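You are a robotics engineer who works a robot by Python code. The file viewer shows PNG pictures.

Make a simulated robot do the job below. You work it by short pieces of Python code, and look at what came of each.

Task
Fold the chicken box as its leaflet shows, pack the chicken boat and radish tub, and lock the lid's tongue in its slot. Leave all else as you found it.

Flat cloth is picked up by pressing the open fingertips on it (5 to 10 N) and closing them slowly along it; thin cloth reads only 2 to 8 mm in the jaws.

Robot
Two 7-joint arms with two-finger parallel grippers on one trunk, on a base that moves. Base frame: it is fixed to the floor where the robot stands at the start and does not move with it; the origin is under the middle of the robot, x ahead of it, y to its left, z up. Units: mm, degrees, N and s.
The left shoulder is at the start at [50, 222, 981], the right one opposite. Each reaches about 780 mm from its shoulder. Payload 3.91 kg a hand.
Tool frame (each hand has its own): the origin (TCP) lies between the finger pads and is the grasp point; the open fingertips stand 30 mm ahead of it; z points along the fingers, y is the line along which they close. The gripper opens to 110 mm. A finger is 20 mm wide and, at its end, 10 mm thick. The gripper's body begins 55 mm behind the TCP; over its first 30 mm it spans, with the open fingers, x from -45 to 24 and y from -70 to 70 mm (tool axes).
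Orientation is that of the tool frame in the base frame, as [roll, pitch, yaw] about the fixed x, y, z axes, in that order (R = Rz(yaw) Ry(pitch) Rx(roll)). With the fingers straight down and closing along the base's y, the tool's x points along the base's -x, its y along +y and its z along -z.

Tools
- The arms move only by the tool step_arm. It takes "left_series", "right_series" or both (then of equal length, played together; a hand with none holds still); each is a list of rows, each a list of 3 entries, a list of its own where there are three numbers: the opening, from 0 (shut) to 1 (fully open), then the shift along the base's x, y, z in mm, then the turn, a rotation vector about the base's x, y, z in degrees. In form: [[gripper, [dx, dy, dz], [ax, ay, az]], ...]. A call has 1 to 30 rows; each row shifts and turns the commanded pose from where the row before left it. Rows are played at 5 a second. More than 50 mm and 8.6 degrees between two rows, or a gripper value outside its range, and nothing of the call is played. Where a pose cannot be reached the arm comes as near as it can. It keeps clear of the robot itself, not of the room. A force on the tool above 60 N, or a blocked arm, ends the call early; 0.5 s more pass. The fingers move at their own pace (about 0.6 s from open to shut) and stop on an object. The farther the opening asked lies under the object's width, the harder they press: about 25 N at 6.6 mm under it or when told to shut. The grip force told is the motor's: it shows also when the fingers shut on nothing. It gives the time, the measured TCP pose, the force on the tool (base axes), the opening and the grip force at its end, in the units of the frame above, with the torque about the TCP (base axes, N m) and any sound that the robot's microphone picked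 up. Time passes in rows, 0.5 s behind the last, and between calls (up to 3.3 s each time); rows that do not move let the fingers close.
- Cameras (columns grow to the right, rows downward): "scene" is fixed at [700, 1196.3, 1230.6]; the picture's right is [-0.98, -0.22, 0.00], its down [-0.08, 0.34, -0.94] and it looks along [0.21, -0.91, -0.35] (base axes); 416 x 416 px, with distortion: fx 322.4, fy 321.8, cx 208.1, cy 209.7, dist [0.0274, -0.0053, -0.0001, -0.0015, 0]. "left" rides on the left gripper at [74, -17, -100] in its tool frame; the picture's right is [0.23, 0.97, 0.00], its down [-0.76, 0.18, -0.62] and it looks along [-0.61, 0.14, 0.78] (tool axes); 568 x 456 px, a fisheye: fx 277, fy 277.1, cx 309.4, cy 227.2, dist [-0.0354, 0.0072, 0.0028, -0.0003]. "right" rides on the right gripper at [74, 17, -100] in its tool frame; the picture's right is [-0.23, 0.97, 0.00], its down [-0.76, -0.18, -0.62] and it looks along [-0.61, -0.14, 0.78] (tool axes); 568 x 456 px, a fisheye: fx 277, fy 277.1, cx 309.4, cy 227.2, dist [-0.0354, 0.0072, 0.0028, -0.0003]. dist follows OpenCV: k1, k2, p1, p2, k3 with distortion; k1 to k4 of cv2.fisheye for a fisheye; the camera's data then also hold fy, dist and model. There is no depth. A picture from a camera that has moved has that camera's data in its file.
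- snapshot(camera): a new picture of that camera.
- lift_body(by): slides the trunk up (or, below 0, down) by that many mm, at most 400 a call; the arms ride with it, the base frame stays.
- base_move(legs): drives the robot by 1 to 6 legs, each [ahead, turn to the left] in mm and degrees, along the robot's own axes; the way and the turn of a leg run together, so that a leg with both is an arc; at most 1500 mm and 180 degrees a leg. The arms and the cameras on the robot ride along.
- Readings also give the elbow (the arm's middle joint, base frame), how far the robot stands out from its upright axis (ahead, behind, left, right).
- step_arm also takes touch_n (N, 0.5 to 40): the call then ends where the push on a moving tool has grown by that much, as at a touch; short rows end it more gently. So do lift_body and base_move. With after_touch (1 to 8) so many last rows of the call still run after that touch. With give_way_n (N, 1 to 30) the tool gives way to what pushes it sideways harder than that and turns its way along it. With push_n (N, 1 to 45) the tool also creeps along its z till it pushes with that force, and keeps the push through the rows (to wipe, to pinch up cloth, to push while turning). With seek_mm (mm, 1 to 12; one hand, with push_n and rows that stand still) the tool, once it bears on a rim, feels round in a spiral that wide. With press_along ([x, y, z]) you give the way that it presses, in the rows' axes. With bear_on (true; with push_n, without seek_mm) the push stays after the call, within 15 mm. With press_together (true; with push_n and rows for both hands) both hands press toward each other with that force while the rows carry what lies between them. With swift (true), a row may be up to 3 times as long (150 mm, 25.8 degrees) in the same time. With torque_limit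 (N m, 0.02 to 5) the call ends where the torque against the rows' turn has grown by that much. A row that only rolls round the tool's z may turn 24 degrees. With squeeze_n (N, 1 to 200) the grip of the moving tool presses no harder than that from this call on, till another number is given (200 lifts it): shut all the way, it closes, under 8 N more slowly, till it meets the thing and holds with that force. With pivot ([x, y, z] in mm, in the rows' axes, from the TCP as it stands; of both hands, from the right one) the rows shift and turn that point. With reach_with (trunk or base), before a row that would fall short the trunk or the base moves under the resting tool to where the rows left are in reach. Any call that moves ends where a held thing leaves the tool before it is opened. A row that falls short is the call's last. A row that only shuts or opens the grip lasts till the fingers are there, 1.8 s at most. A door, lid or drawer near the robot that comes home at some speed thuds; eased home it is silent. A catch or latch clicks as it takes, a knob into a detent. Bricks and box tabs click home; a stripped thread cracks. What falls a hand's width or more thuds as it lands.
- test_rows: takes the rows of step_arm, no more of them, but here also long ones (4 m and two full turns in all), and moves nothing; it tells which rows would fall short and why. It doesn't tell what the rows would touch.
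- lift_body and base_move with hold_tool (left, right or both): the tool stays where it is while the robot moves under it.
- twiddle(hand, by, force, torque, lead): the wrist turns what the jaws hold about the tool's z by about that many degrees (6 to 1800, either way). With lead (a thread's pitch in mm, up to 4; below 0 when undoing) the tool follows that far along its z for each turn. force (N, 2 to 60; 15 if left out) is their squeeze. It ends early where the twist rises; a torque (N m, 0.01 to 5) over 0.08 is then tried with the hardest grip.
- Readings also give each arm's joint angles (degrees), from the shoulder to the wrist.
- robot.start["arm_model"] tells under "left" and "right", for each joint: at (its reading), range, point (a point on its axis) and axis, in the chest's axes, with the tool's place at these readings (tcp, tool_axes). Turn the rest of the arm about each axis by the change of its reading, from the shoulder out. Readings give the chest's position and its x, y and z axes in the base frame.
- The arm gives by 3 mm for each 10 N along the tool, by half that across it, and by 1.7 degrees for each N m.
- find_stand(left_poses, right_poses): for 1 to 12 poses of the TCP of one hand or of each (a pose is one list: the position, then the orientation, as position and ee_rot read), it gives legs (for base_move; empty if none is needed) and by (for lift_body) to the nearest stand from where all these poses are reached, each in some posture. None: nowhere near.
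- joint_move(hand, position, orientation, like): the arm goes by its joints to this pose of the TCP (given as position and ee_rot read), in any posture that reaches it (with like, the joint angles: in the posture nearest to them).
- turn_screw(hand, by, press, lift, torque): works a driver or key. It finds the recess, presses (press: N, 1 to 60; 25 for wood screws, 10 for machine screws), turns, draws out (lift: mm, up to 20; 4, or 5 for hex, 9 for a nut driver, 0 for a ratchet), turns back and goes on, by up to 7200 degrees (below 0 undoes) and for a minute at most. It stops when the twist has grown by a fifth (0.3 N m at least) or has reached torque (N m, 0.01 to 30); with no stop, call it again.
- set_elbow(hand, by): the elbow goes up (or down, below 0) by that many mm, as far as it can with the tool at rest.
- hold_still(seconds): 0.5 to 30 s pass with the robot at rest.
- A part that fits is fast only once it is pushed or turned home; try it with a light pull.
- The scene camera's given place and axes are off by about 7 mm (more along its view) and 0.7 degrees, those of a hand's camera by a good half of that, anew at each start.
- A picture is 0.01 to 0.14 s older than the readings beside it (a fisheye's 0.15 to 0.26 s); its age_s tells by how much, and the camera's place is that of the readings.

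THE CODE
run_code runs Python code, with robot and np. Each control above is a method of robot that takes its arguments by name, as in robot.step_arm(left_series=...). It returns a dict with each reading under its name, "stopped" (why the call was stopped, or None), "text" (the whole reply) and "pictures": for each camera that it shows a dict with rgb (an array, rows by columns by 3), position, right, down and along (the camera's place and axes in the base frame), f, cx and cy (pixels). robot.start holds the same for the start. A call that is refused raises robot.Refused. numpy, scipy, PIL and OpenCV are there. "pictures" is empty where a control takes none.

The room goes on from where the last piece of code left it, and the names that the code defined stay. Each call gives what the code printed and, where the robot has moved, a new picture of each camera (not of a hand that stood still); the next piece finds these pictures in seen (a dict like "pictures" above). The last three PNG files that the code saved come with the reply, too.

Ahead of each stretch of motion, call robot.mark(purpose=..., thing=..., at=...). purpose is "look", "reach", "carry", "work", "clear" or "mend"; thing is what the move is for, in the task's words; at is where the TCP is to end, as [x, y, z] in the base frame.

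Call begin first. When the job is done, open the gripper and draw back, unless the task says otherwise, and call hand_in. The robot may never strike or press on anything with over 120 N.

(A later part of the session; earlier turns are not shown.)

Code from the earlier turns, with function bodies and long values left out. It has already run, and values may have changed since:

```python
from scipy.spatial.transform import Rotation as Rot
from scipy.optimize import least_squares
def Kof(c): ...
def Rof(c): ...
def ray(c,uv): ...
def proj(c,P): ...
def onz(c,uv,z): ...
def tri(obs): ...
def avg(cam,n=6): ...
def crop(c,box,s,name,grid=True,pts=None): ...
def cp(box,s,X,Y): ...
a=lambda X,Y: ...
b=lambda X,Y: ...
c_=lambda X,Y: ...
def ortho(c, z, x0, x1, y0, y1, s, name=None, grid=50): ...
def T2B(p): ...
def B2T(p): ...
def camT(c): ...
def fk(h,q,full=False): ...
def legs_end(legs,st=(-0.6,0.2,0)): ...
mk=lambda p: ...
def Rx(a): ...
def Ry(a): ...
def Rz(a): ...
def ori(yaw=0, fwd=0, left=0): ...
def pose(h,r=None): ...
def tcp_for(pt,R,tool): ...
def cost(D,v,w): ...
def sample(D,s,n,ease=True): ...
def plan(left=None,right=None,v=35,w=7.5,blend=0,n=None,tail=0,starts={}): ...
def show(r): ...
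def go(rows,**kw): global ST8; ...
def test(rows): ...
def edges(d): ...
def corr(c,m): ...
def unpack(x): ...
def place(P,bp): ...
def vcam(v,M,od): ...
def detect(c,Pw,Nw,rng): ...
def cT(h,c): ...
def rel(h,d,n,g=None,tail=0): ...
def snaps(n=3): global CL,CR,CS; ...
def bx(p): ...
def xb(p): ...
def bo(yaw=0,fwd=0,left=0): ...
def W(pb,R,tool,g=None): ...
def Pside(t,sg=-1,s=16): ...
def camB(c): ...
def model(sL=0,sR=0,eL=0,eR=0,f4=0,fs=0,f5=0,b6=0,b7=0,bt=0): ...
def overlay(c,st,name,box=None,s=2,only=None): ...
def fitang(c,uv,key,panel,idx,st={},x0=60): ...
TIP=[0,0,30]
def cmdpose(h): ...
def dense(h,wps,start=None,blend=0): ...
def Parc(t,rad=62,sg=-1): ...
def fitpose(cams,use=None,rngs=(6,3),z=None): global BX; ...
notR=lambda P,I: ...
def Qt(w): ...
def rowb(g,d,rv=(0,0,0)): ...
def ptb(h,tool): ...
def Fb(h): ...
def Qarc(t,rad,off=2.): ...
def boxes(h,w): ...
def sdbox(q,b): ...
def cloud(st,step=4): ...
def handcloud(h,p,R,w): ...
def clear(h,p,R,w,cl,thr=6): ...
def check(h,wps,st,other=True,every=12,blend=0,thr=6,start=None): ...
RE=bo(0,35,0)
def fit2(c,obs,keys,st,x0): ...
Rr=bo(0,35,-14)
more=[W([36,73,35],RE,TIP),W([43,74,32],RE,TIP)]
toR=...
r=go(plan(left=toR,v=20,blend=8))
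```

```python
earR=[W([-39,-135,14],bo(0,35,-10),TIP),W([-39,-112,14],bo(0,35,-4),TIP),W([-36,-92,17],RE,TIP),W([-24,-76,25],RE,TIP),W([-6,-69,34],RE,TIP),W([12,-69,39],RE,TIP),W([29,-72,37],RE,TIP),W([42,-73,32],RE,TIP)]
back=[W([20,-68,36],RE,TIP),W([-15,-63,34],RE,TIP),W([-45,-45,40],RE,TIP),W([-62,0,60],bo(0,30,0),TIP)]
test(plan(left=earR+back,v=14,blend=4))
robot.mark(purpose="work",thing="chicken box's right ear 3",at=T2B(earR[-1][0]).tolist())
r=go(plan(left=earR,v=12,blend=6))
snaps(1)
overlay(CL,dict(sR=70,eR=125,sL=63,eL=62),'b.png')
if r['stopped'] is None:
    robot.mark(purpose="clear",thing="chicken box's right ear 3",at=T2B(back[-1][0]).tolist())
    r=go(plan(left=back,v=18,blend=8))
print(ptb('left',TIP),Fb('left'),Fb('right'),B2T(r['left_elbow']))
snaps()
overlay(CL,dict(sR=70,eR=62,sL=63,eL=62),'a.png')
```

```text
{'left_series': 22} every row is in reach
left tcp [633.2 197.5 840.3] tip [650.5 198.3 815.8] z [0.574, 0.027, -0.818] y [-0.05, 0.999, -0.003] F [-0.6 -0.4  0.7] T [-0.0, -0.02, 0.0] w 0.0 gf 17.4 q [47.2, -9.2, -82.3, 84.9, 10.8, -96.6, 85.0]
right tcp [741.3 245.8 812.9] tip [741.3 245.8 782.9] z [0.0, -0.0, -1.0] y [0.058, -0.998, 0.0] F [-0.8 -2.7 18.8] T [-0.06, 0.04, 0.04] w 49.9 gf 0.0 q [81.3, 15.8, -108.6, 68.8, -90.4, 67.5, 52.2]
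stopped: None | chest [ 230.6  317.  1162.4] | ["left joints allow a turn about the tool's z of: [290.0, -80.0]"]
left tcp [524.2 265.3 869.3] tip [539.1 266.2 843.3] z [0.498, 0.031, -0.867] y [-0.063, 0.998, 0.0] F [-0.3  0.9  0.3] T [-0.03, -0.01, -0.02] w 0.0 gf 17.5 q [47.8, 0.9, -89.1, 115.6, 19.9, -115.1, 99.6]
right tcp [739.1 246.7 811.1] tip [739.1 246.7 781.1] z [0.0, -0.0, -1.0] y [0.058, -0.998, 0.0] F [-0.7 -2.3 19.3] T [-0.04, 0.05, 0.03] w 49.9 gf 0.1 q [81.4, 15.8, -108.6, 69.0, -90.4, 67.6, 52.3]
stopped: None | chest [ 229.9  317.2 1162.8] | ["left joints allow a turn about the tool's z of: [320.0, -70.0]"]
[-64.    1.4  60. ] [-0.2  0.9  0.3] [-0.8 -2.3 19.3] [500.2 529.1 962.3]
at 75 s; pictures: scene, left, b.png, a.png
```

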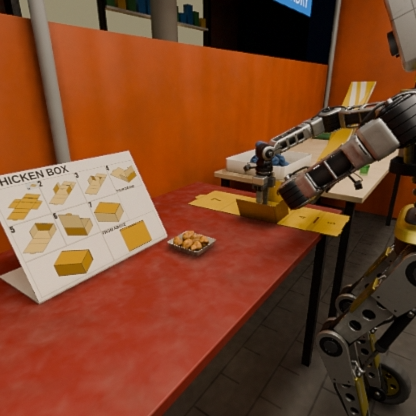

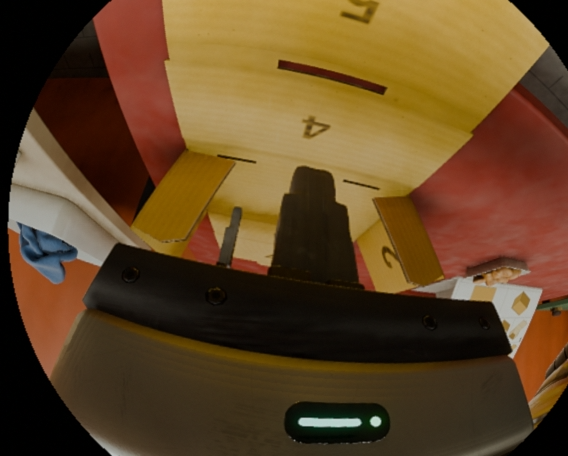

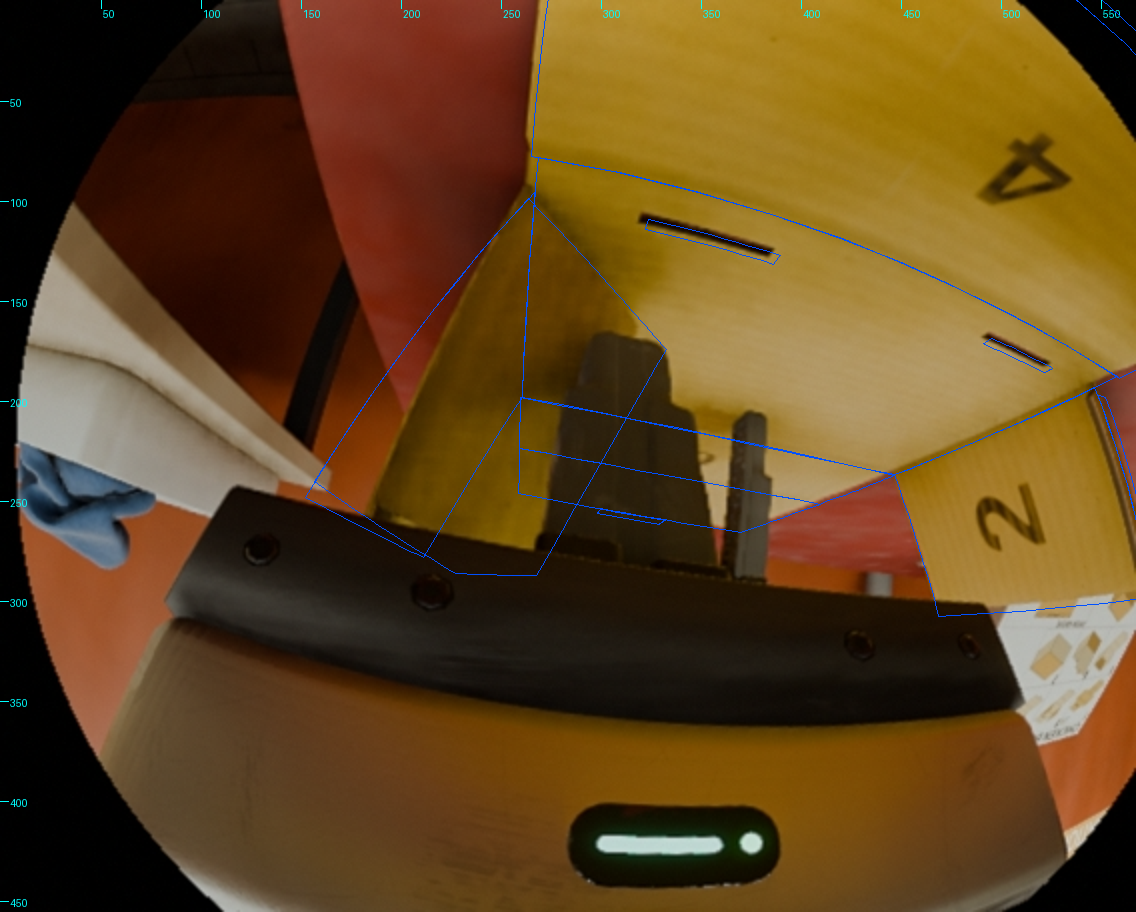

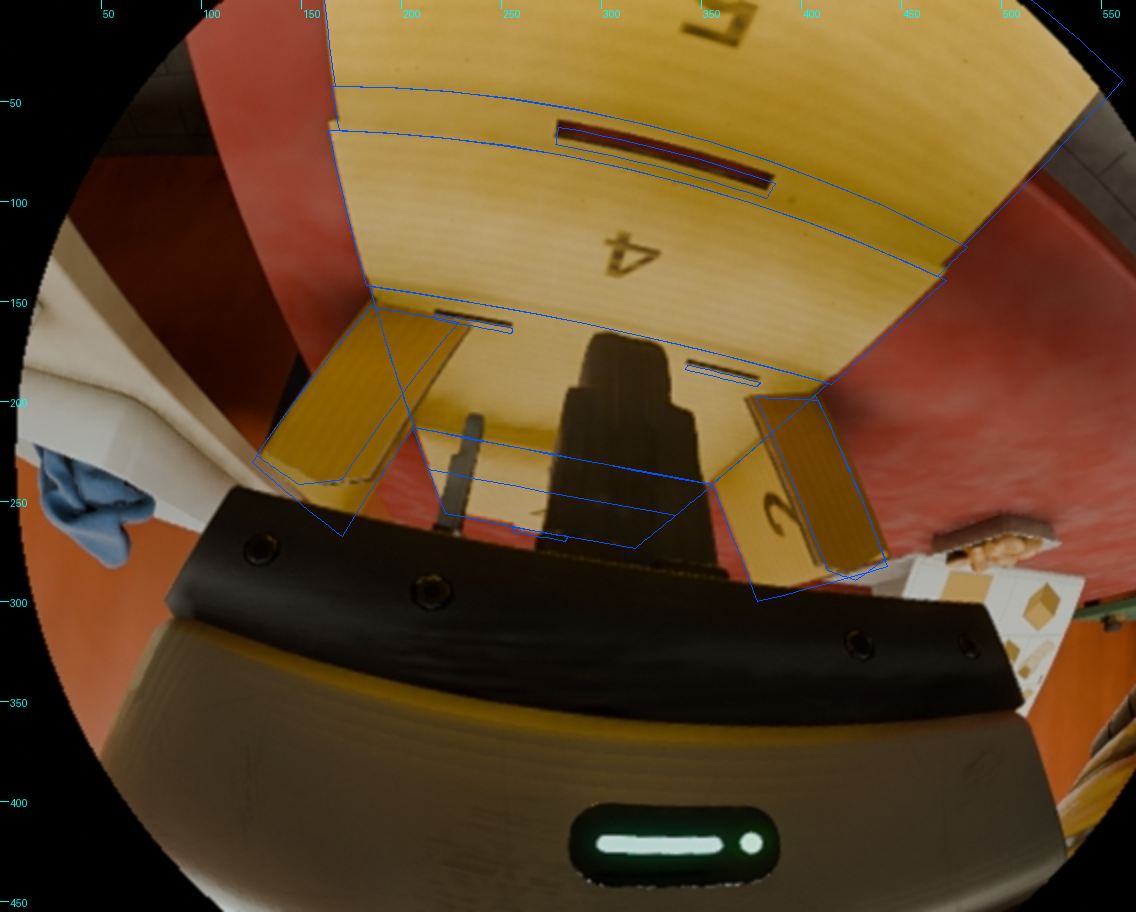

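```python
flat=lambda P,I: (I>=4)
print(fitpose([CL],flat)); print(fitpose([CR],flat))
x=fitpose([CL,CR],flat); BX=np.array([x[0],x[1],783.3,x[3]])
print(fit2(CL,[('earL',1,(444,277)),('earL',4,(372,198)),('earL',3,(408,281))],['sL','eL'],{},[65,70]))
print(fit2(CL,[('earR',1,(129,227)),('earR',4,(236,161)),('earR',3,(185,239))],['sR','eR'],{},[65,70]))
def Ut(w): return [0,-(w/2+5),30]
def frame(y,za):
    y=np.array(y,float); y/=np.linalg.norm(y)
    e1=np.array([0,0,-1.])-y*(-y[2]); e1/=np.linalg.norm(e1); e2=np.cross(y,e1)
    ts=np.radians(np.arange(-80,80,.1)); Z=np.outer(np.cos(ts),e1)+np.outer(np.sin(ts),e2)
    z=Z[np.argmin(np.abs(Z[:,0]-za))]
    return Rz(BX[3])@np.stack([np.cross(y,z),y,z],1)
def slerp(A,B,t): return Rot.from_rotvec(Rot.from_matrix(B@A.T).as_rotvec()*t).as_matrix()@A
def touch5(st,R,w,s,b,gap=0,h='left',tool=None,keys=('5','strip')):
    # inner fingertip at s along panel 5 (from its crease), on its outer face
    m=model(**st)['5']; o=(m[0]+m[1])/2; d=(m[3]-m[0])/84; n=np.array([-d[2],0,d[0]])
    cl=cloud(st,3); P=np.concatenate([cl[k] for k in keys]); B=boxes(h,w); tool=tool or Ut(w)
    for off in np.arange(50,-10,-.5):
        p=tcp_for(bx(o+d*s+n*off+[0,b,0]),R,tool); q=(P-p)@R
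        if min(sdbox(q,B[k]).min() for k in ('tip-','fing-','tip+','fing+'))<=1.3+gap: break
    return (p,R,w/110)
ST=dict(sR=70,eR=75,sL=63,eL=68)
R88=frame([35,75,-80],0.15)
for yw in (0,25,50):
    Ra=bo(yw,5,-45)
    w0=touch5(ST,Ra,0,66,82,gap=5)
    pre=(w0[0]-Ra[:,2]*45,Ra,0)
    ap=[W([-120,80,55],bo(yw/2,20,-25),TIP,0),(pre[0]+[0,0,22],Ra,0),pre,w0]
    print(yw,xb(w0[0]+Ra[:,2]*30),end=' '); test(plan(left=ap,v=25,blend=8))
    hc=handcloud('left',w0[0],Ra,0); m=hc[:,0]>455; print('   lowest over table',hc[m,2].min(),'nearest to robot',hc[:,0].min())
```

```text
fit [39] [601.53, 267.82, 781.31, 3.37] 0.22
[601.5 267.8 781.3   3.4]
fit [10] [603.09, 269.13, 784.59, 4.01] 0.16
[603.1 269.1 784.6   4. ]
fit [40, 10] [600.43, 268.57, 782.43, 3.85] 0.83
(array([64.7, 66.8]), array([-0.9,  2.3,  1.9, -0.3, -0.4,  3.9]))
(array([73.8, 67.9]), array([ 3.2,  2.9, -1.6,  0.2, -1.9,  3. ]))
0 [-171.    85.5  -48. ] {'left_series': 12} left hand would fall short: row 6, 7, 8, 9 (row 6: the arm would meet the robot's body; short by 23.0 mm and 7.0 degrees; no clear posture reaches the last pose from here; it does with the base -100.0 mm ahead and 0.0 to the left; it does with the tool turned by [3.0, 10.0, -11.0] degrees about the base axes; with reach_with the robot looks for a place from which the rows are in reach)
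   lowest over table 780.53012587053 nearest to robot 308.59249718212624
25 [-173.1   85.1  -53.3] {'left_series': 13} left hand would fall short: row 6, 7, 8, 9, 10 (row 6: joint 4 at its end (1 is at the shoulder); short by 4.0 mm and 1.0 degrees; no clear posture reaches the last pose from here; it does with the base -100.0 mm ahead and 0.0 to the left; it does with the tool turned by [-3.0, 11.0, -10.0] degrees about the base axes; with reach_with the robot looks for a place from which the rows are in reach)
   lowest over table 784.0719877980873 nearest to robot 315.17027076264276
50 [-174.8   84.   -52.5] {'left_series': 15} left hand would fall short: row 7 (row 7: joint 4 at its end (1 is at the shoulder); short by 4.0 mm and 1.0 degrees; another posture of the arm reaches the last pose; with reach_with the robot looks for a place from which the rows are in reach)
   lowest over table 779.837080794625 nearest to robot 327.13863252988153
at 75 s; pictures: scene
```

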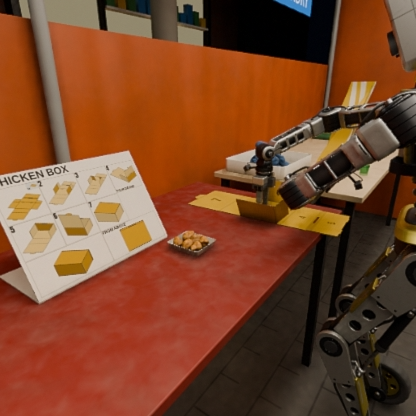

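```python
BX=np.array([601.4,268.7,781.5,3.35]); HREF=ptb('right',TIP); print(HREF)
ST=dict(sR=72,eR=70,sL=64,eL=67)
for yw,fw in ((25,-5),(50,-5),(50,-12),(70,-5),(90,-5)):
    Ra=bo(yw,fw,-50)
    w0=touch5(ST,Ra,0,68,94,gap=4)
    pre=(w0[0]-Ra[:,2]*32,Ra,0)
    ap=[W([-100,80,55],bo(yw/2,8,-25),TIP,0),(pre[0]+[5,0,26],Ra,0),pre,w0]
    print(yw,fw,xb(w0[0]+Ra[:,2]*30),end=' '); test(plan(left=ap,v=25,blend=8))
    hc=handcloud('left',w0[0],Ra,0); m=hc[:,0]>455; print('   lowest over table',hc[m,2].min().round(),'nearest to robot',hc[:,0].min().round())
```

```text
[136.2 -30.   -0.4]
25 -5 [-175.1   97.1  -36.4] {'left_series': 13} every row is in reach
   lowest over table 764.0 nearest to robot 339.0
50 -5 [-176.8   96.3  -36.2] {'left_series': 15} every row is in reach
   lowest over table 774.0 nearest to robot 353.0
50 -12 [-176.7   96.7  -36. ] {'left_series': 15} every row is in reach
   lowest over table 767.0 nearest to robot 364.0
70 -5 [-177.7   95.4  -33. ] {'left_series': 17} every row is in reach
   lowest over table 774.0 nearest to robot 348.0
90 -5 [-178.    94.3  -27.7] {'left_series': 19} every row is in reach
   lowest over table 786.0 nearest to robot 351.0
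at 75 s; pictures: scene
```

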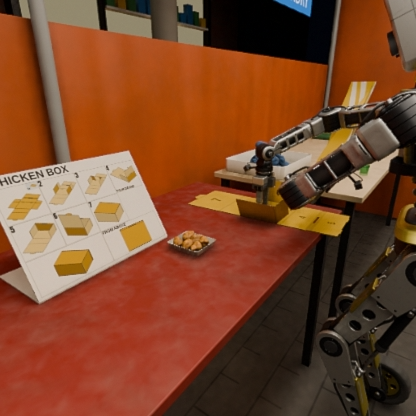

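```python
TAB=np.array([[463,1165],[97,1700],[745,779.]])
def tabclear(h,w): return round(float(sdbox(handcloud(h,w[0],w[1],(w[2] or 0)*110),TAB).min()),1)
for yw,fw,lf in ((25,0,-42),(35,3,-42),(50,0,-42),(50,3,-45),(70,0,-45),(90,0,-45)):
    Ra=bo(yw,fw,lf)
    w0=touch5(ST,Ra,0,70,98,gap=3)
    pre=(w0[0]-Ra[:,2]*30,Ra,0)
    ap=[W([-100,80,55],bo(yw/2,8,-25),TIP,0),(pre[0]+[5,0,26],Ra,0),pre,w0]
    print(yw,fw,lf,xb(w0[0]+Ra[:,2]*30),'table',tabclear('left',w0),end=' '); test(plan(left=ap,v=25,blend=8))
```

```text
25 0 -42 [-177.1  101.4  -36. ] table 14.8 {'left_series': 13} every row is in reach
35 3 -42 [-177.9  100.9  -36.9] table 20.5 {'left_series': 13} every row is in reach
50 0 -42 [-178.8  100.4  -36.7] table 15.5 {'left_series': 14} every row is in reach
50 3 -45 [-178.8  100.1  -34.4] table 17.6 {'left_series': 14} every row is in reach
70 0 -45 [-179.7   99.2  -31.7] table 10.9 {'left_series': 16} every row is in reach
90 0 -45 [-180.    98.   -24.5] table 21.1 {'left_series': 19} every row is in reach
at 75 s; pictures: scene
```

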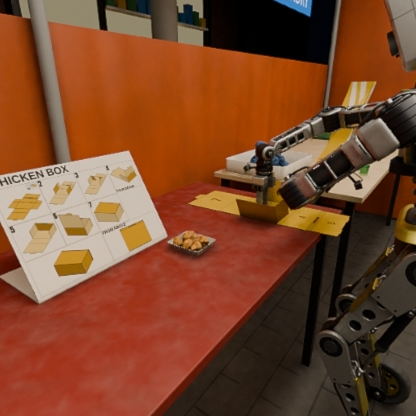

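```python
Ra=bo(35,3,-44)
w0=touch5(ST,Ra,0,68,97,gap=3)
pre=(w0[0]-Ra[:,2]*34,Ra,0)
ap=[W([-110,75,52],bo(18,10,-25),TIP,0),(pre[0]+[5,0,30],Ra,0),pre,w0]
print(tabclear('left',w0)); check('left',ap,ST,blend=8,every=8,thr=5)
lift=[]
for t in np.arange(6,73,6):
    k=np.clip((t-18)/54,0,1); w_=110*np.clip((t-36)/36,0,1)
    st={**ST,'f4':t}
    lift.append(touch5(st,slerp(Ra,R88,k),w_,68-18*k,97-24*k))
    print(t,xb(lift[-1][0]+lift[-1][1]@Ut(w_)),xb(lift[-1][0]+lift[-1][1]@Qt(w_)),clear('left',lift[-1][0],lift[-1][1],w_,cloud(st)))
test(plan(left=ap+lift,v=25))
robot.mark(purpose="reach",thing="chicken box's front wall 4",at=T2B(w0[0]).tolist())
r=go(plan(left=ap,v=22,blend=8))
r=go(rel('right',[0,0,-3],2,tail=1),push_n=30,press_along=[0,0,-1],bear_on=True)
print(ptb('left',TIP),Fb('left'),Fb('right'),B2T(r['left_elbow']),ptb('right',TIP)-HREF)
snaps()
overlay(CL,ST,'a.png')
```

```text
17.4
280 / 336 [-174.1  123.2    9. ] {'tableplane': 0.9}
288 / 336 [-175.5  123.3    1. ] {'tableplane': -7.1}
296 / 336 [-176.7  123.1   -6.9] {'tableplane': -15.0}
304 / 336 [-177.3  120.7  -13.9] {'tableplane': -22.0}
312 / 336 [-177.1  115.8  -19.9] {'tableplane': -28.0}
320 / 336 [-176.6  110.2  -25.7] {'tableplane': -33.8}
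328 / 336 [-176.2  104.7  -31.4] {'tableplane': -39.5}
335 / 336 [-175.9   99.8  -36.5] {'5:fing-': 4.0, 'tableplane': -44.5}
6 [-175.1   97.   -10.8] [-177.9   99.8  -13.7] {'5:fing-': 1.3, 'tableplane': -21.8}
12 [-175.    97.     8.6] [-177.9   99.8    5.6] {'5:fing-': 1.2, 'tableplane': -2.5}
18 [-172.7   97.    28.3] [-175.6   99.8   25.3] {'5:fing-': 1.0}
24 [-166.8   94.3   45.8] [-169.2   97.3   42.6] {'5:fing-': 0.9}
30 [-158.6   91.7   63.3] [-160.6   94.8   59.9] {'5:fing-': 1.1}
36 [-151.    89.    76.3] [-152.5   92.3   72.8] {'5:fing-': 1.1}
42 [-141.7   86.3   89.2] [-146.4  101.9   72.5] {'5:fing-': 1.3}
48 [-129.9   83.7  102.4] [-134.2  111.9   72. ] {'5:fing-': 1.0}
54 [-116.1   81.   114.7] [-116.2  121.8   70.7] {'5:fing-': 1.1}
60 [-99.4  78.3 126.2] [-91.6 131.4  69.1] {'5:fing-': 1.1}
66 [-80.8  75.7 135.9] [-61.4 140.3  66.7] {'5:tip-': 5.0, '5:fing-': 1.3}
72 [-61.2  73.  143.1] [-26.9 148.2  63.2] {'5:tip-': 2.6, '5:fing-': 0.9}
{'left_series': 23} left hand would fall short: row 16, 17 (row 16: joint 4 at its end (1 is at the shoulder); short by 5.0 mm and 1.0 degrees; another posture of the arm reaches the last pose; with reach_with the robot looks for a place from which the rows are in reach)
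left tcp [418.2 377.1 767.7] tip [420.8 356.5 746.1] z [0.087, -0.687, -0.722] y [-0.6, 0.542, -0.588] F [-0.6 -0.1  0.6] T [0.0, -0.01, 0.04] w 0.0 gf 17.7 q [5.1, 53.1, -67.2, 129.0, 37.5, -38.0, 101.6]
right tcp [739.1 246.8 811.1] tip [739.1 246.8 781.1] z [0.0, -0.0, -1.0] y [0.058, -0.998, 0.0] F [-1.3 -2.2 19.4] T [-0.06, 0.1, 0.04] w 49.9 gf 0.0 q [81.4, 15.8, -108.6, 68.9, -90.4, 67.5, 52.2]
stopped: None | chest [ 229.9  317.2 1163.3] | ["left joints allow a turn about the tool's z of: [0.0, -130.0]"]
left tcp [416.7 376.9 766.3] tip [419.3 356.4 744.6] z [0.088, -0.686, -0.722] y [-0.599, 0.543, -0.589] F [ 0.5 -0.2  0.8] T [0.0, -0.03, 0.01] w 0.0 gf 17.5 q [5.1, 53.2, -67.2, 129.0, 37.5, -37.9, 101.5]
right tcp [739.2 246.9 811. ] tip [739.1 246.9 781. ] z [-0.002, -0.0, -1.0] y [0.058, -0.998, 0.0] F [-5.6 -6.3 32.8] T [-0.08, 0.2, 0.05] w 49.9 gf 0.1 q [81.2, 15.5, -108.5, 68.3, -90.3, 67.6, 51.9]
stopped: None | chest [ 230.3  317.3 1162.1] | ["right joints allow a turn about the tool's z of: [120.0, -220.0]"]
[-176.7   98.1  -36.9] [ 0.5 -0.2  0.8] [-6.  -6.  32.8] [298.6 768.1 972.1] [ 0.   0.1 -0.1]
at 80 s; pictures: scene, left, a.png
```

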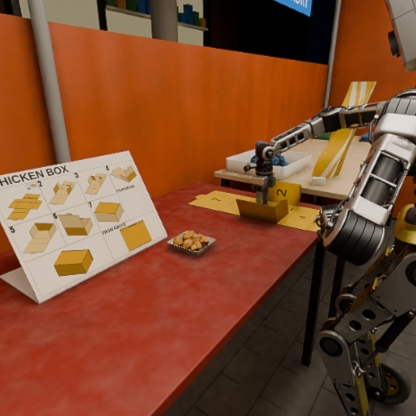

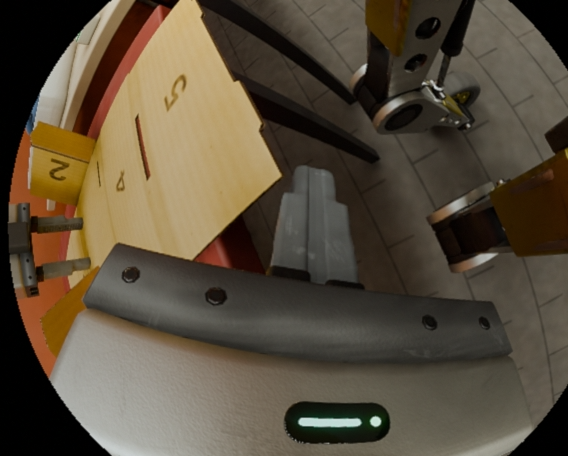

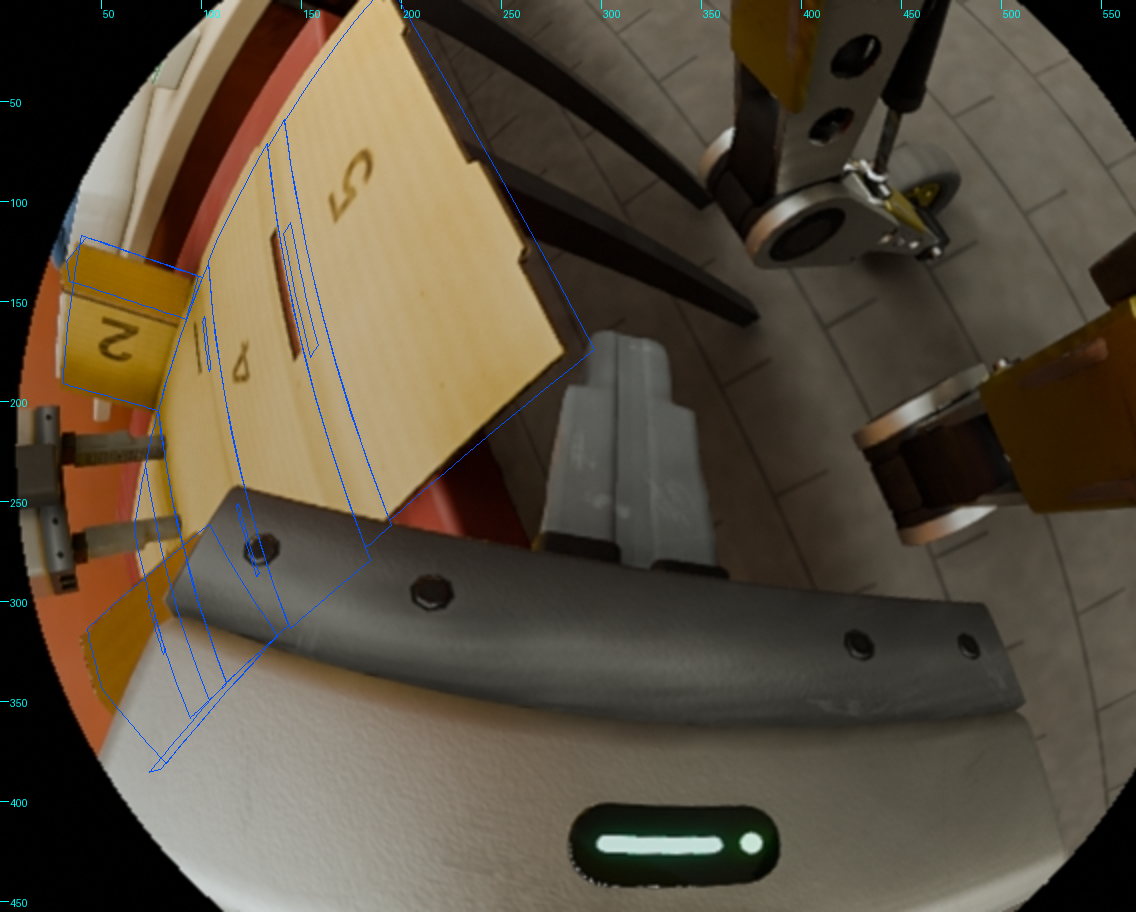

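```python
print(fitpose([CL],flat,rngs=(12,6,3)))
for dl in (0,4,7,10):
    lift=[]
    for t in np.arange(6,73,6):
        k=np.clip((t-18)/54,0,1); w_=110*np.clip((t-36)/36,0,1)
        st={**ST,'f4':t}
        Rk=Rz(BX[3])@Ry(dl*np.sin(np.pi*t/72))@Rz(-BX[3])@slerp(Ra,R88,k)
        lift.append(touch5(st,Rk,w_,60-10*k,96-23*k))
    pl=plan(left=lift,v=14,w=6)
    tx=robot.test_rows(**pl)['text']; print(dl,len(pl['left_series']),tx)
    if 'every row' in tx: break
print([tabclear('left',w) for w in lift[:4]])
if 'every row' in tx:
    robot.mark(purpose="work",thing="chicken box's front wall 4",at=T2B(lift[-1][0]).tolist())
    r=go(pl)
    print(ptb('left',Ut(110)),ptb('left',Qt(110)),Fb('left'),Fb('right'),B2T(r['left_elbow']),ptb('right',TIP)-HREF)
    snaps()
    overlay(CL,{**ST,'f4':72},'a.png')
    crop(CS,(200,130,360,260),7,'c.png')
```

```text
fit [44] [605.06, 268.95, 786.76, 3.39] 0.13
[605.1 268.9 786.8   3.4]
0 18 left hand would fall short: row 9 (row 9: joint 4 at its end (1 is at the shoulder); short by 11.0 mm and 4.0 degrees; another posture of the arm reaches the last pose; with reach_with the robot looks for a place from which the rows are in reach)
4 18 every row is in reach
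[23.1, 24.6, 33.2, 41.8]
left tcp [546.3 400.5 903.9] tip [552.3 378.1 884.9] z [0.2, -0.746, -0.635] y [0.26, 0.665, -0.7] F [-0.4 -1.  -0.1] T [-0.04, -0.02, -0.01] w 109.5 gf 0.1 q [35.5, 61.4, -63.6, 132.8, 69.5, -39.8, 48.7]
right tcp [741.8 245.6 813. ] tip [741.9 245.5 783. ] z [0.004, -0.001, -1.0] y [0.071, -0.997, 0.002] F [-2.6 -6.6 29.5] T [-0.09, 0.11, 0.39] w 49.7 gf 0.0 q [81.2, 15.5, -108.5, 68.2, -90.5, 67.5, 51.2]
stopped: None | chest [ 230.5  317.3 1162.5] | ["left joints allow a turn about the tool's z of: [330.0, -160.0]"]
[-60.5  73.1 145.4] [-26.2 147.7  64.9] [-0.5 -1.  -0.1] [-3.  -6.4 29.5] [ 371.1  794.9 1039. ] [ 2.7 -1.4  1.9]
at 84 s; pictures: scene, left, a.png, c.png
```

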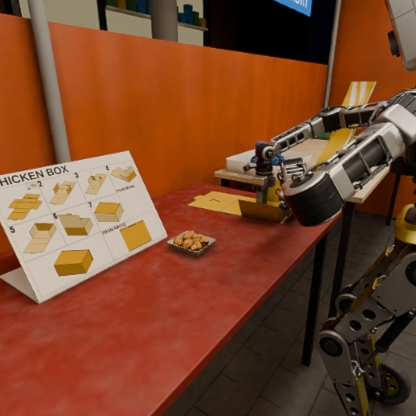

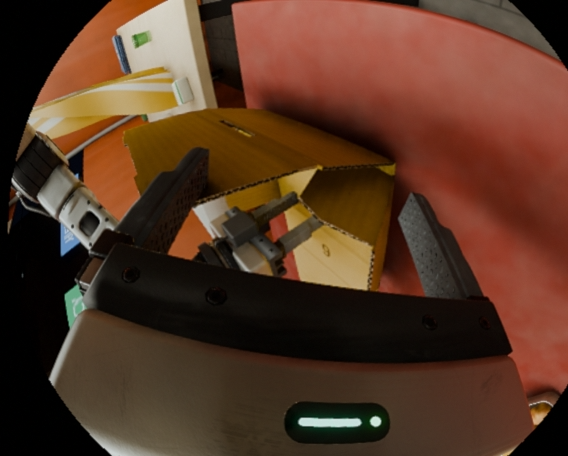

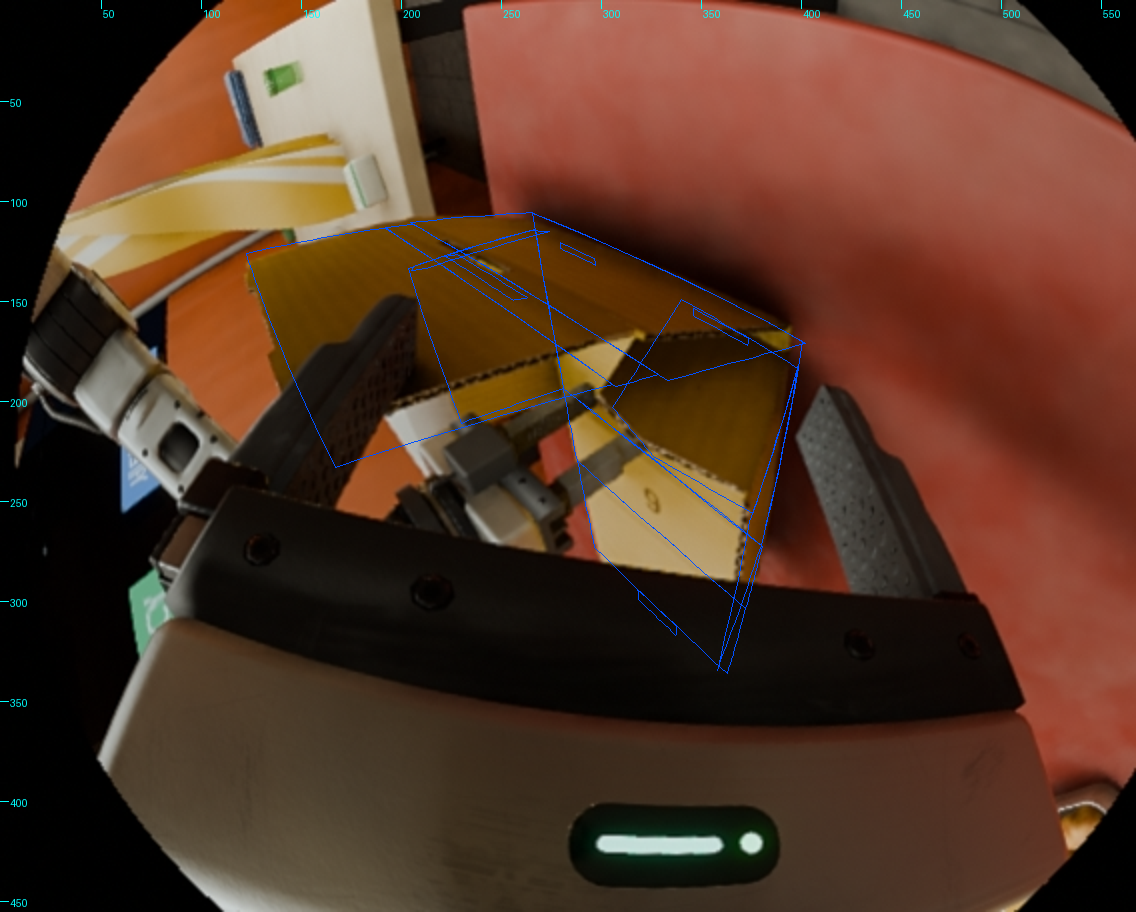

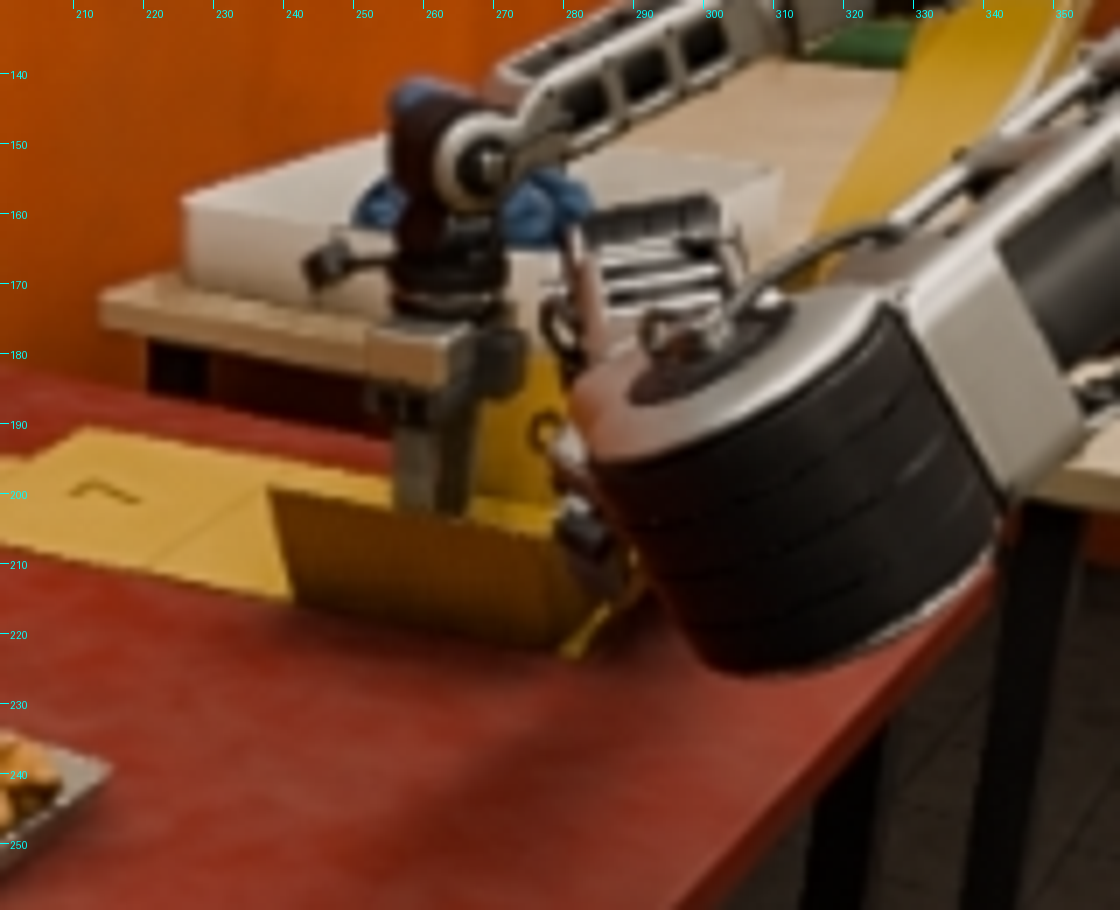

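```python
crop(CL,(110,85,450,305),4,'a.png')
overlay(CR,{**ST,'f4':72},'b.png')
```

```text
at 84 s; pictures: a.png, b.png
```

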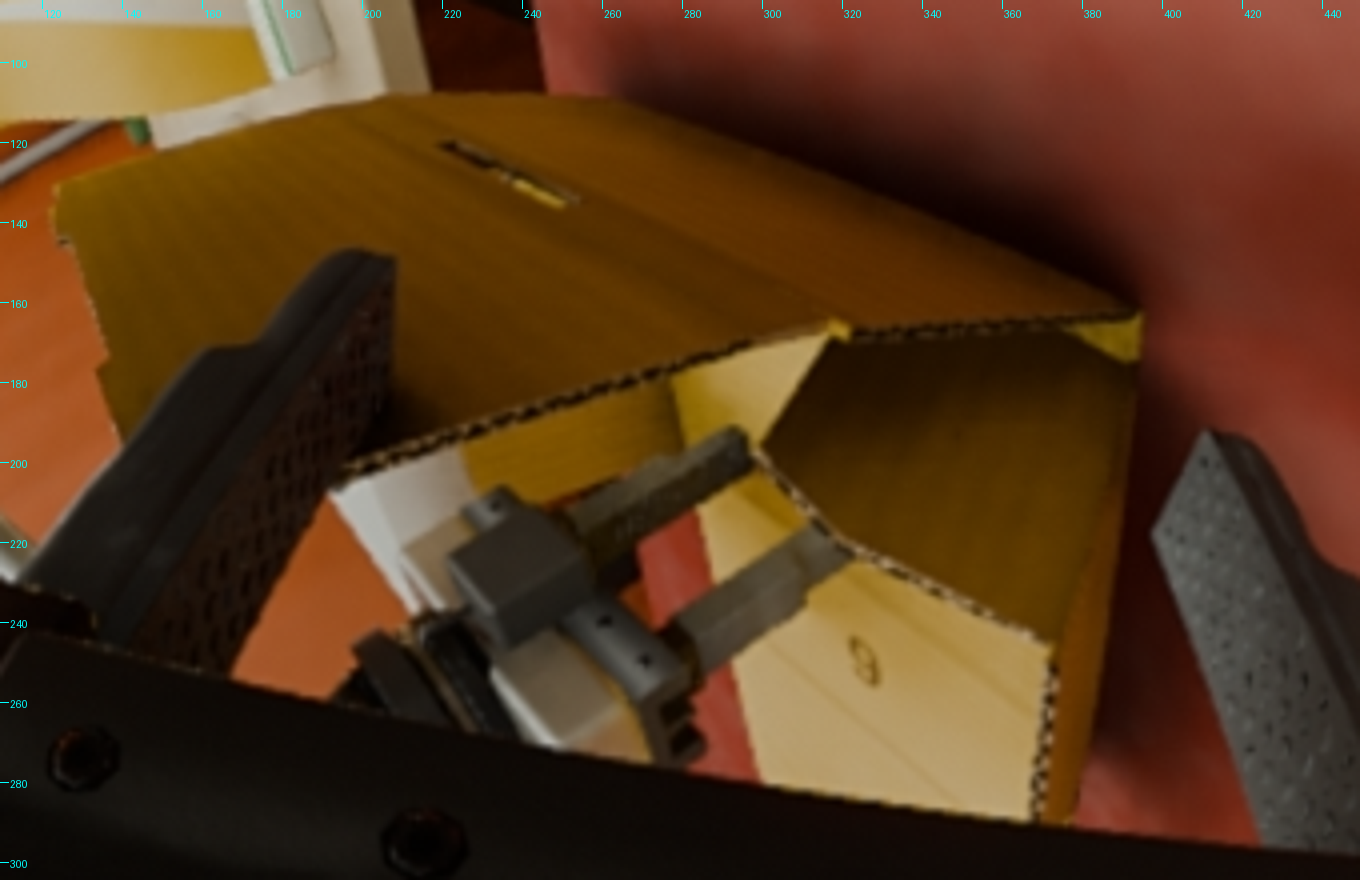

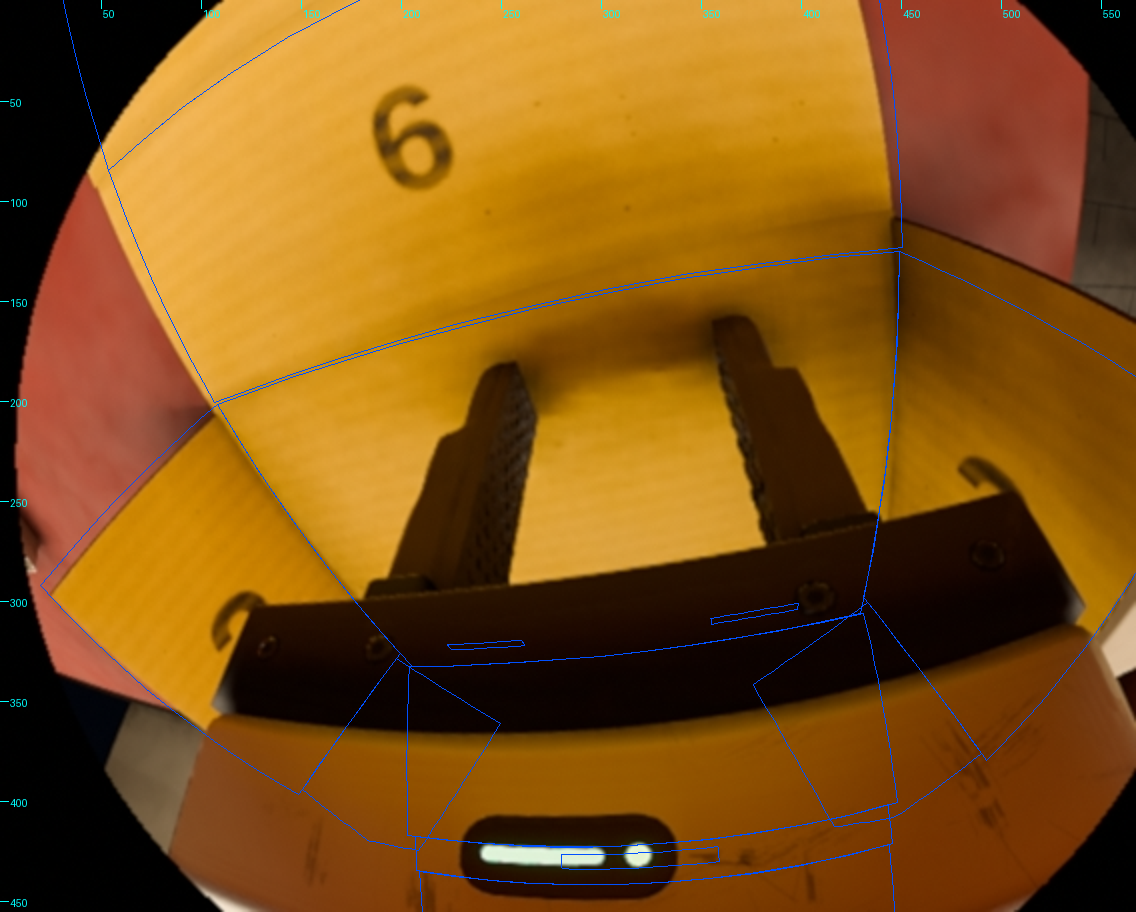

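```python
def fitall(obs,keys,st,sigp=(8,8,1.5,4),apply=True):
    global BX
    x0=np.r_[BX,[st[k] for k in keys]]
    def f(x):
        m=model(**{**st,**dict(zip(keys,x[4:]))})
        R=[]
        for c,p,i,uv in obs:
            if isinstance(i,tuple):   # a point somewhere on the edge i[0]-i[1]
                q=proj(c,place(np.linspace(m[p][i[0]],m[p][i[1]],60),x[:4])); j=min(np.argmin(np.linalg.norm(q-uv,axis=1)),58)
                t=q[j+1]-q[j]; t/=np.linalg.norm(t); R.append([(uv[0]-q[j,0])*t[1]-(uv[1]-q[j,1])*t[0]])
            else: R.append(proj(c,place(m[p][i],x[:4]))[0]-uv)
        return np.r_[np.concatenate(R)/1.5,(x-x0)/np.r_[sigp,np.full(len(keys),30)]]
    s=least_squares(f,x0,loss='soft_l1')
    print('pose',s.x[:4].round(1),{k:round(float(v),1) for k,v in zip(keys,s.x[4:])},'res',(s.fun[:-len(x0)]*1.5).round(1))
    if apply: BX=s.x[:4].copy()
    return {**st,**dict(zip(keys,s.x[4:]))}
a=lambda X,Y: cp((110,85),4,X,Y); h2=lambda X,Y:(X/2-.5,Y/2-.5)
BX[2]=783
obs=[(CL,'4',1,a(1138,314)),(CL,'4',2,a(845,334)),(CL,'4',0,a(612,98)),(CL,'4',3,a(385,96)),(CL,'5',3,a(55,186)),(CL,'5',(1,2),a(345,472)),(CL,'5',(1,2),a(700,358)),(CL,'tslot',1,a(582,200)),
     (CL,'earL',1,a(1052,645)),(CL,'earL',3,a(757,448)),(CL,'earL',2,a(838,542)),(CL,'sideL',(2,3),a(1040,810)),
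     (CR,'base',1,h2(893,217)),(CR,'base',2,h2(214,412)),(CR,'sideL',2,h2(50,596)),(CR,'sideR',(1,2),h2(1120,312)),(CR,'6',(0,3),h2(859,5)),(CR,'6',(1,2),h2(90,178))]
ST=fitall(obs,['sL','eL','sR','f4','fs','f5'],{**ST,'f4':62,'fs':20,'f5':0})
overlay(CL,ST,'a.png',(110,85,450,305),4)
```

```text
pose [605.3 260.5 782.9   7.1] {'sL': 61.4, 'eL': 66.0, 'sR': 72.4, 'f4': 66.3, 'fs': 13.4, 'f5': -3.4} res [ 0.2  0.9  2.  -1.4 -0.2  2.6 -2.1  2.   1.3  0.9  0.6  0.1  1.7  2.5
  0.   0.7  0.2  0.5  1.6 -0.1 -1.5 -0.   0.1  2.1  2.5  0.1  1.7 -0.
  0.9  0.8]
at 84 s; pictures: a.png
```

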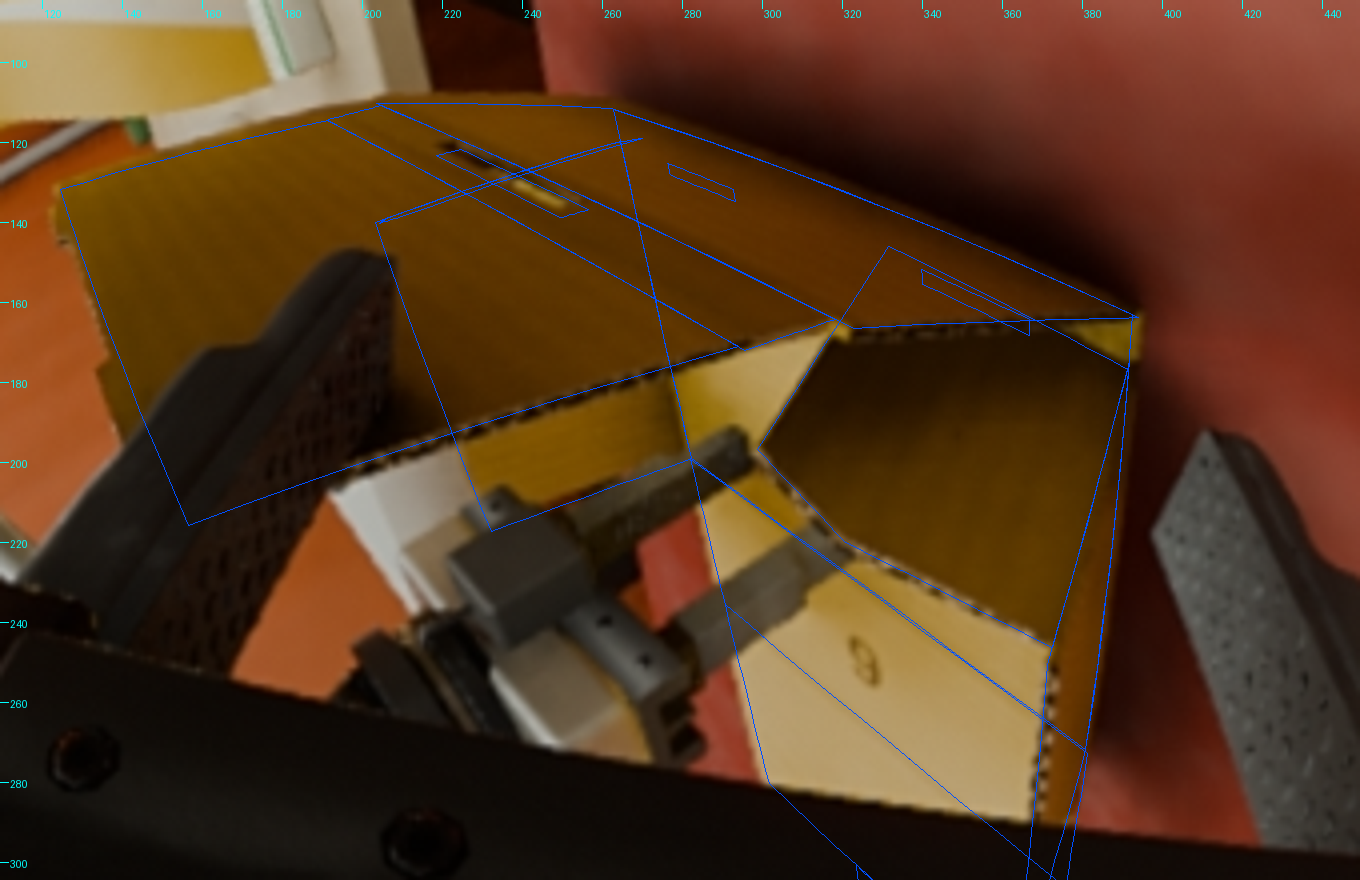

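```python
def two(U,Q,za):
    U=np.array(U,float);Q=np.array(Q,float); w=np.linalg.norm(Q-U)-5; R=frame(Q-U,za)
    return W(Q,R,Qt(w),w/110)
def two5(st,s,b,Q,za,gap=0):
    m=model(**st)['5']; o=(m[0]+m[1])/2; d=(m[3]-m[0])/84; n=np.array([-d[2],0,d[0]])
    cl=cloud(st,3); P=np.concatenate([cl['5'],cl['strip']])
    for off in np.arange(40,-10,-.5):
        wp=two(o+d*s+n*off+[0,b,0],Q,za); B=boxes('left',wp[2]*110); q=(P-wp[0])@wp[1]
        if min(sdbox(q,B[k]).min() for k in ('tip-','fing-'))<=1.3+gap: break
    return wp
print(ptb('left',Ut(110)),ptb('left',Qt(110)),pose('left')[1][:,2]@Rz(BX[3]),ptb('right',TIP))
seq=[({'f4':73,'fs':11,'f5':0},48,84,[-2,157,65],.15),({'f4':80,'fs':11,'f5':0},48,83,[15,156,67],.15),({'f4':84,'fs':11,'f5':0,'eL':74},48,82,[25,153,68],.15),
     ({'f4':85,'fs':11,'f5':0,'sL':72,'eL':76},48,81,[27,133,71],.13),({'f4':87,'fs':12,'f5':0,'sL':82,'eL':78},48,80,[28,119,73],.12),({'f4':90,'fs':13,'f5':0,'sL':89,'eL':81},48,79,[28,111,73],.1)]
wps=[]
for st,s_,b_,Q,za in seq:
    st={**ST,**st}; wp=two5(st,s_,b_,Q,za); wps.append(wp)
    print(xb(wp[0]+wp[1]@Ut(wp[2]*110)),round(wp[2]*110),clear('left',wp[0],wp[1],wp[2]*110,cloud(st)))
pl=plan(left=wps,v=10,w=4,tail=2); test(pl)
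if max(w[2] for w in wps)<=1.02:
    robot.mark(purpose="work",thing="chicken box's front wall 4",at=T2B(wps[-1][0]).tolist())
    r=go(pl); w_=r['left_grip_width']
    print(ptb('left',Ut(w_)),ptb('left',Qt(w_)),Fb('left'),Fb('right'),B2T(r['left_elbow']))
    snaps(); ST={**ST,**seq[-1][0]}
    overlay(CL,ST,'a.png'); overlay(CR,ST,'b.png')
```

```text
[-58.3  85.5 144. ] [-19.2 157.7  63.5] [ 0.1 -0.8 -0.6] [133.7 -31.9   0.1]
[-44.3  84.  147.6] 113 {'5:tip-': 1.3, '5:fing-': 3.2}
[-26.   83.  151.9] 114 {'5:tip-': 1.4, '5:fing-': 4.7}
[-14.8  82.  153.3] 113 {'5:tip-': 0.7, '5:fing-': 4.9}
[-12.6  81.  153.6] 100 {'sideL:tip+': 1.4, '5:tip-': 1.3, '5:fing-': 4.9}
[ -6.1  80.  153.9] 91 {'sideL:tip+': 1.4, '5:tip-': 1.5, '5:fing-': 5.0}
[  3.2  79.  154. ] 86 {'sideL:tip+': 3.2, '5:tip-': 1.2, '5:fing-': 4.7}
{'left_series': 13} every row is in reach
at 84 s; pictures: scene
```

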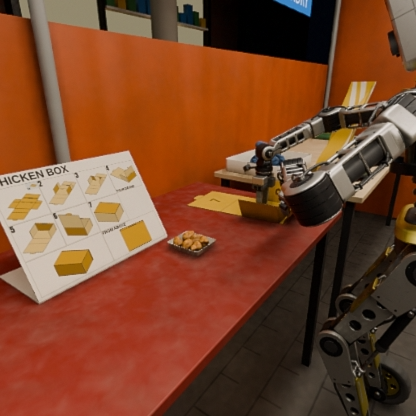

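```python
seq=[({'f4':73,'fs':11,'f5':0},45,85,[-2,156,66],.15),({'f4':80,'fs':11,'f5':0},45,85,[15,155,67],.15),({'f4':84,'fs':11,'f5':0,'eL':74},45,84,[25,153,68],.15),
     ({'f4':85,'fs':11,'f5':0,'sL':72,'eL':76},47,84,[27,133,71],.13),({'f4':87,'fs':12,'f5':0,'sL':82,'eL':78},49,83,[28,119,73],.12),({'f4':90,'fs':13,'f5':0,'sL':89,'eL':81},51,82,[28,110,73],.1)]
wps=[two5({**ST,**st},s_,b_,Q,za) for st,s_,b_,Q,za in seq]; print([round(w[2]*110) for w in wps])
pl=plan(left=wps,v=10,w=4,tail=2); test(pl)
if max(w[2] for w in wps)<=1.02:
    robot.mark(purpose="work",thing="chicken box's front wall 4",at=T2B(wps[-1][0]).tolist())
    r=go(pl); w_=r['left_grip_width']
    print(ptb('left',Ut(w_)),ptb('left',Qt(w_)),Fb('left'),Fb('right'),B2T(r['left_elbow']))
    snaps(); ST={**ST,**seq[-1][0]}
    overlay(CL,ST,'a.png'); overlay(CR,ST,'b.png')
```

```text
[109, 110, 110, 98, 90, 87]
{'left_series': 14} every row is in reach
left tcp [603.6 387.3 903.3] tip [610.1 359.3 894.7] z [0.214, -0.934, -0.287] y [0.224, 0.333, -0.916] F [-0.3  0.4  1. ] T [-0.0, -0.02, -0.05] w 87.3 gf 0.0 q [26.2, 53.5, -55.0, 113.8, 116.1, -29.1, 2.8]
right tcp [742.  245.9 813. ] tip [742.1 245.8 783. ] z [0.004, -0.002, -1.0] y [0.065, -0.998, 0.002] F [-2.9 -5.4 29.8] T [-0.06, 0.16, 0.31] w 49.7 gf 0.1 q [81.2, 15.5, -108.5, 68.3, -90.4, 67.5, 51.4]
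stopped: None | chest [ 230.5  317.5 1161.9] | ['left_mean force: [-1.08, 1.18, 0.04]', 'right_mean force: [-4.86, -4.55, 29.73]', "left joints allow a turn about the tool's z of: [180.0, -200.0]"]
[  4.2  82.6 156.4] [ 28.5 110.6  71.9] [-1.4  0.9  0. ] [-3.5 -5.7 29.7] [368.6 769.5 995.9]
at 87 s; pictures: scene, left, a.png, b.png
```

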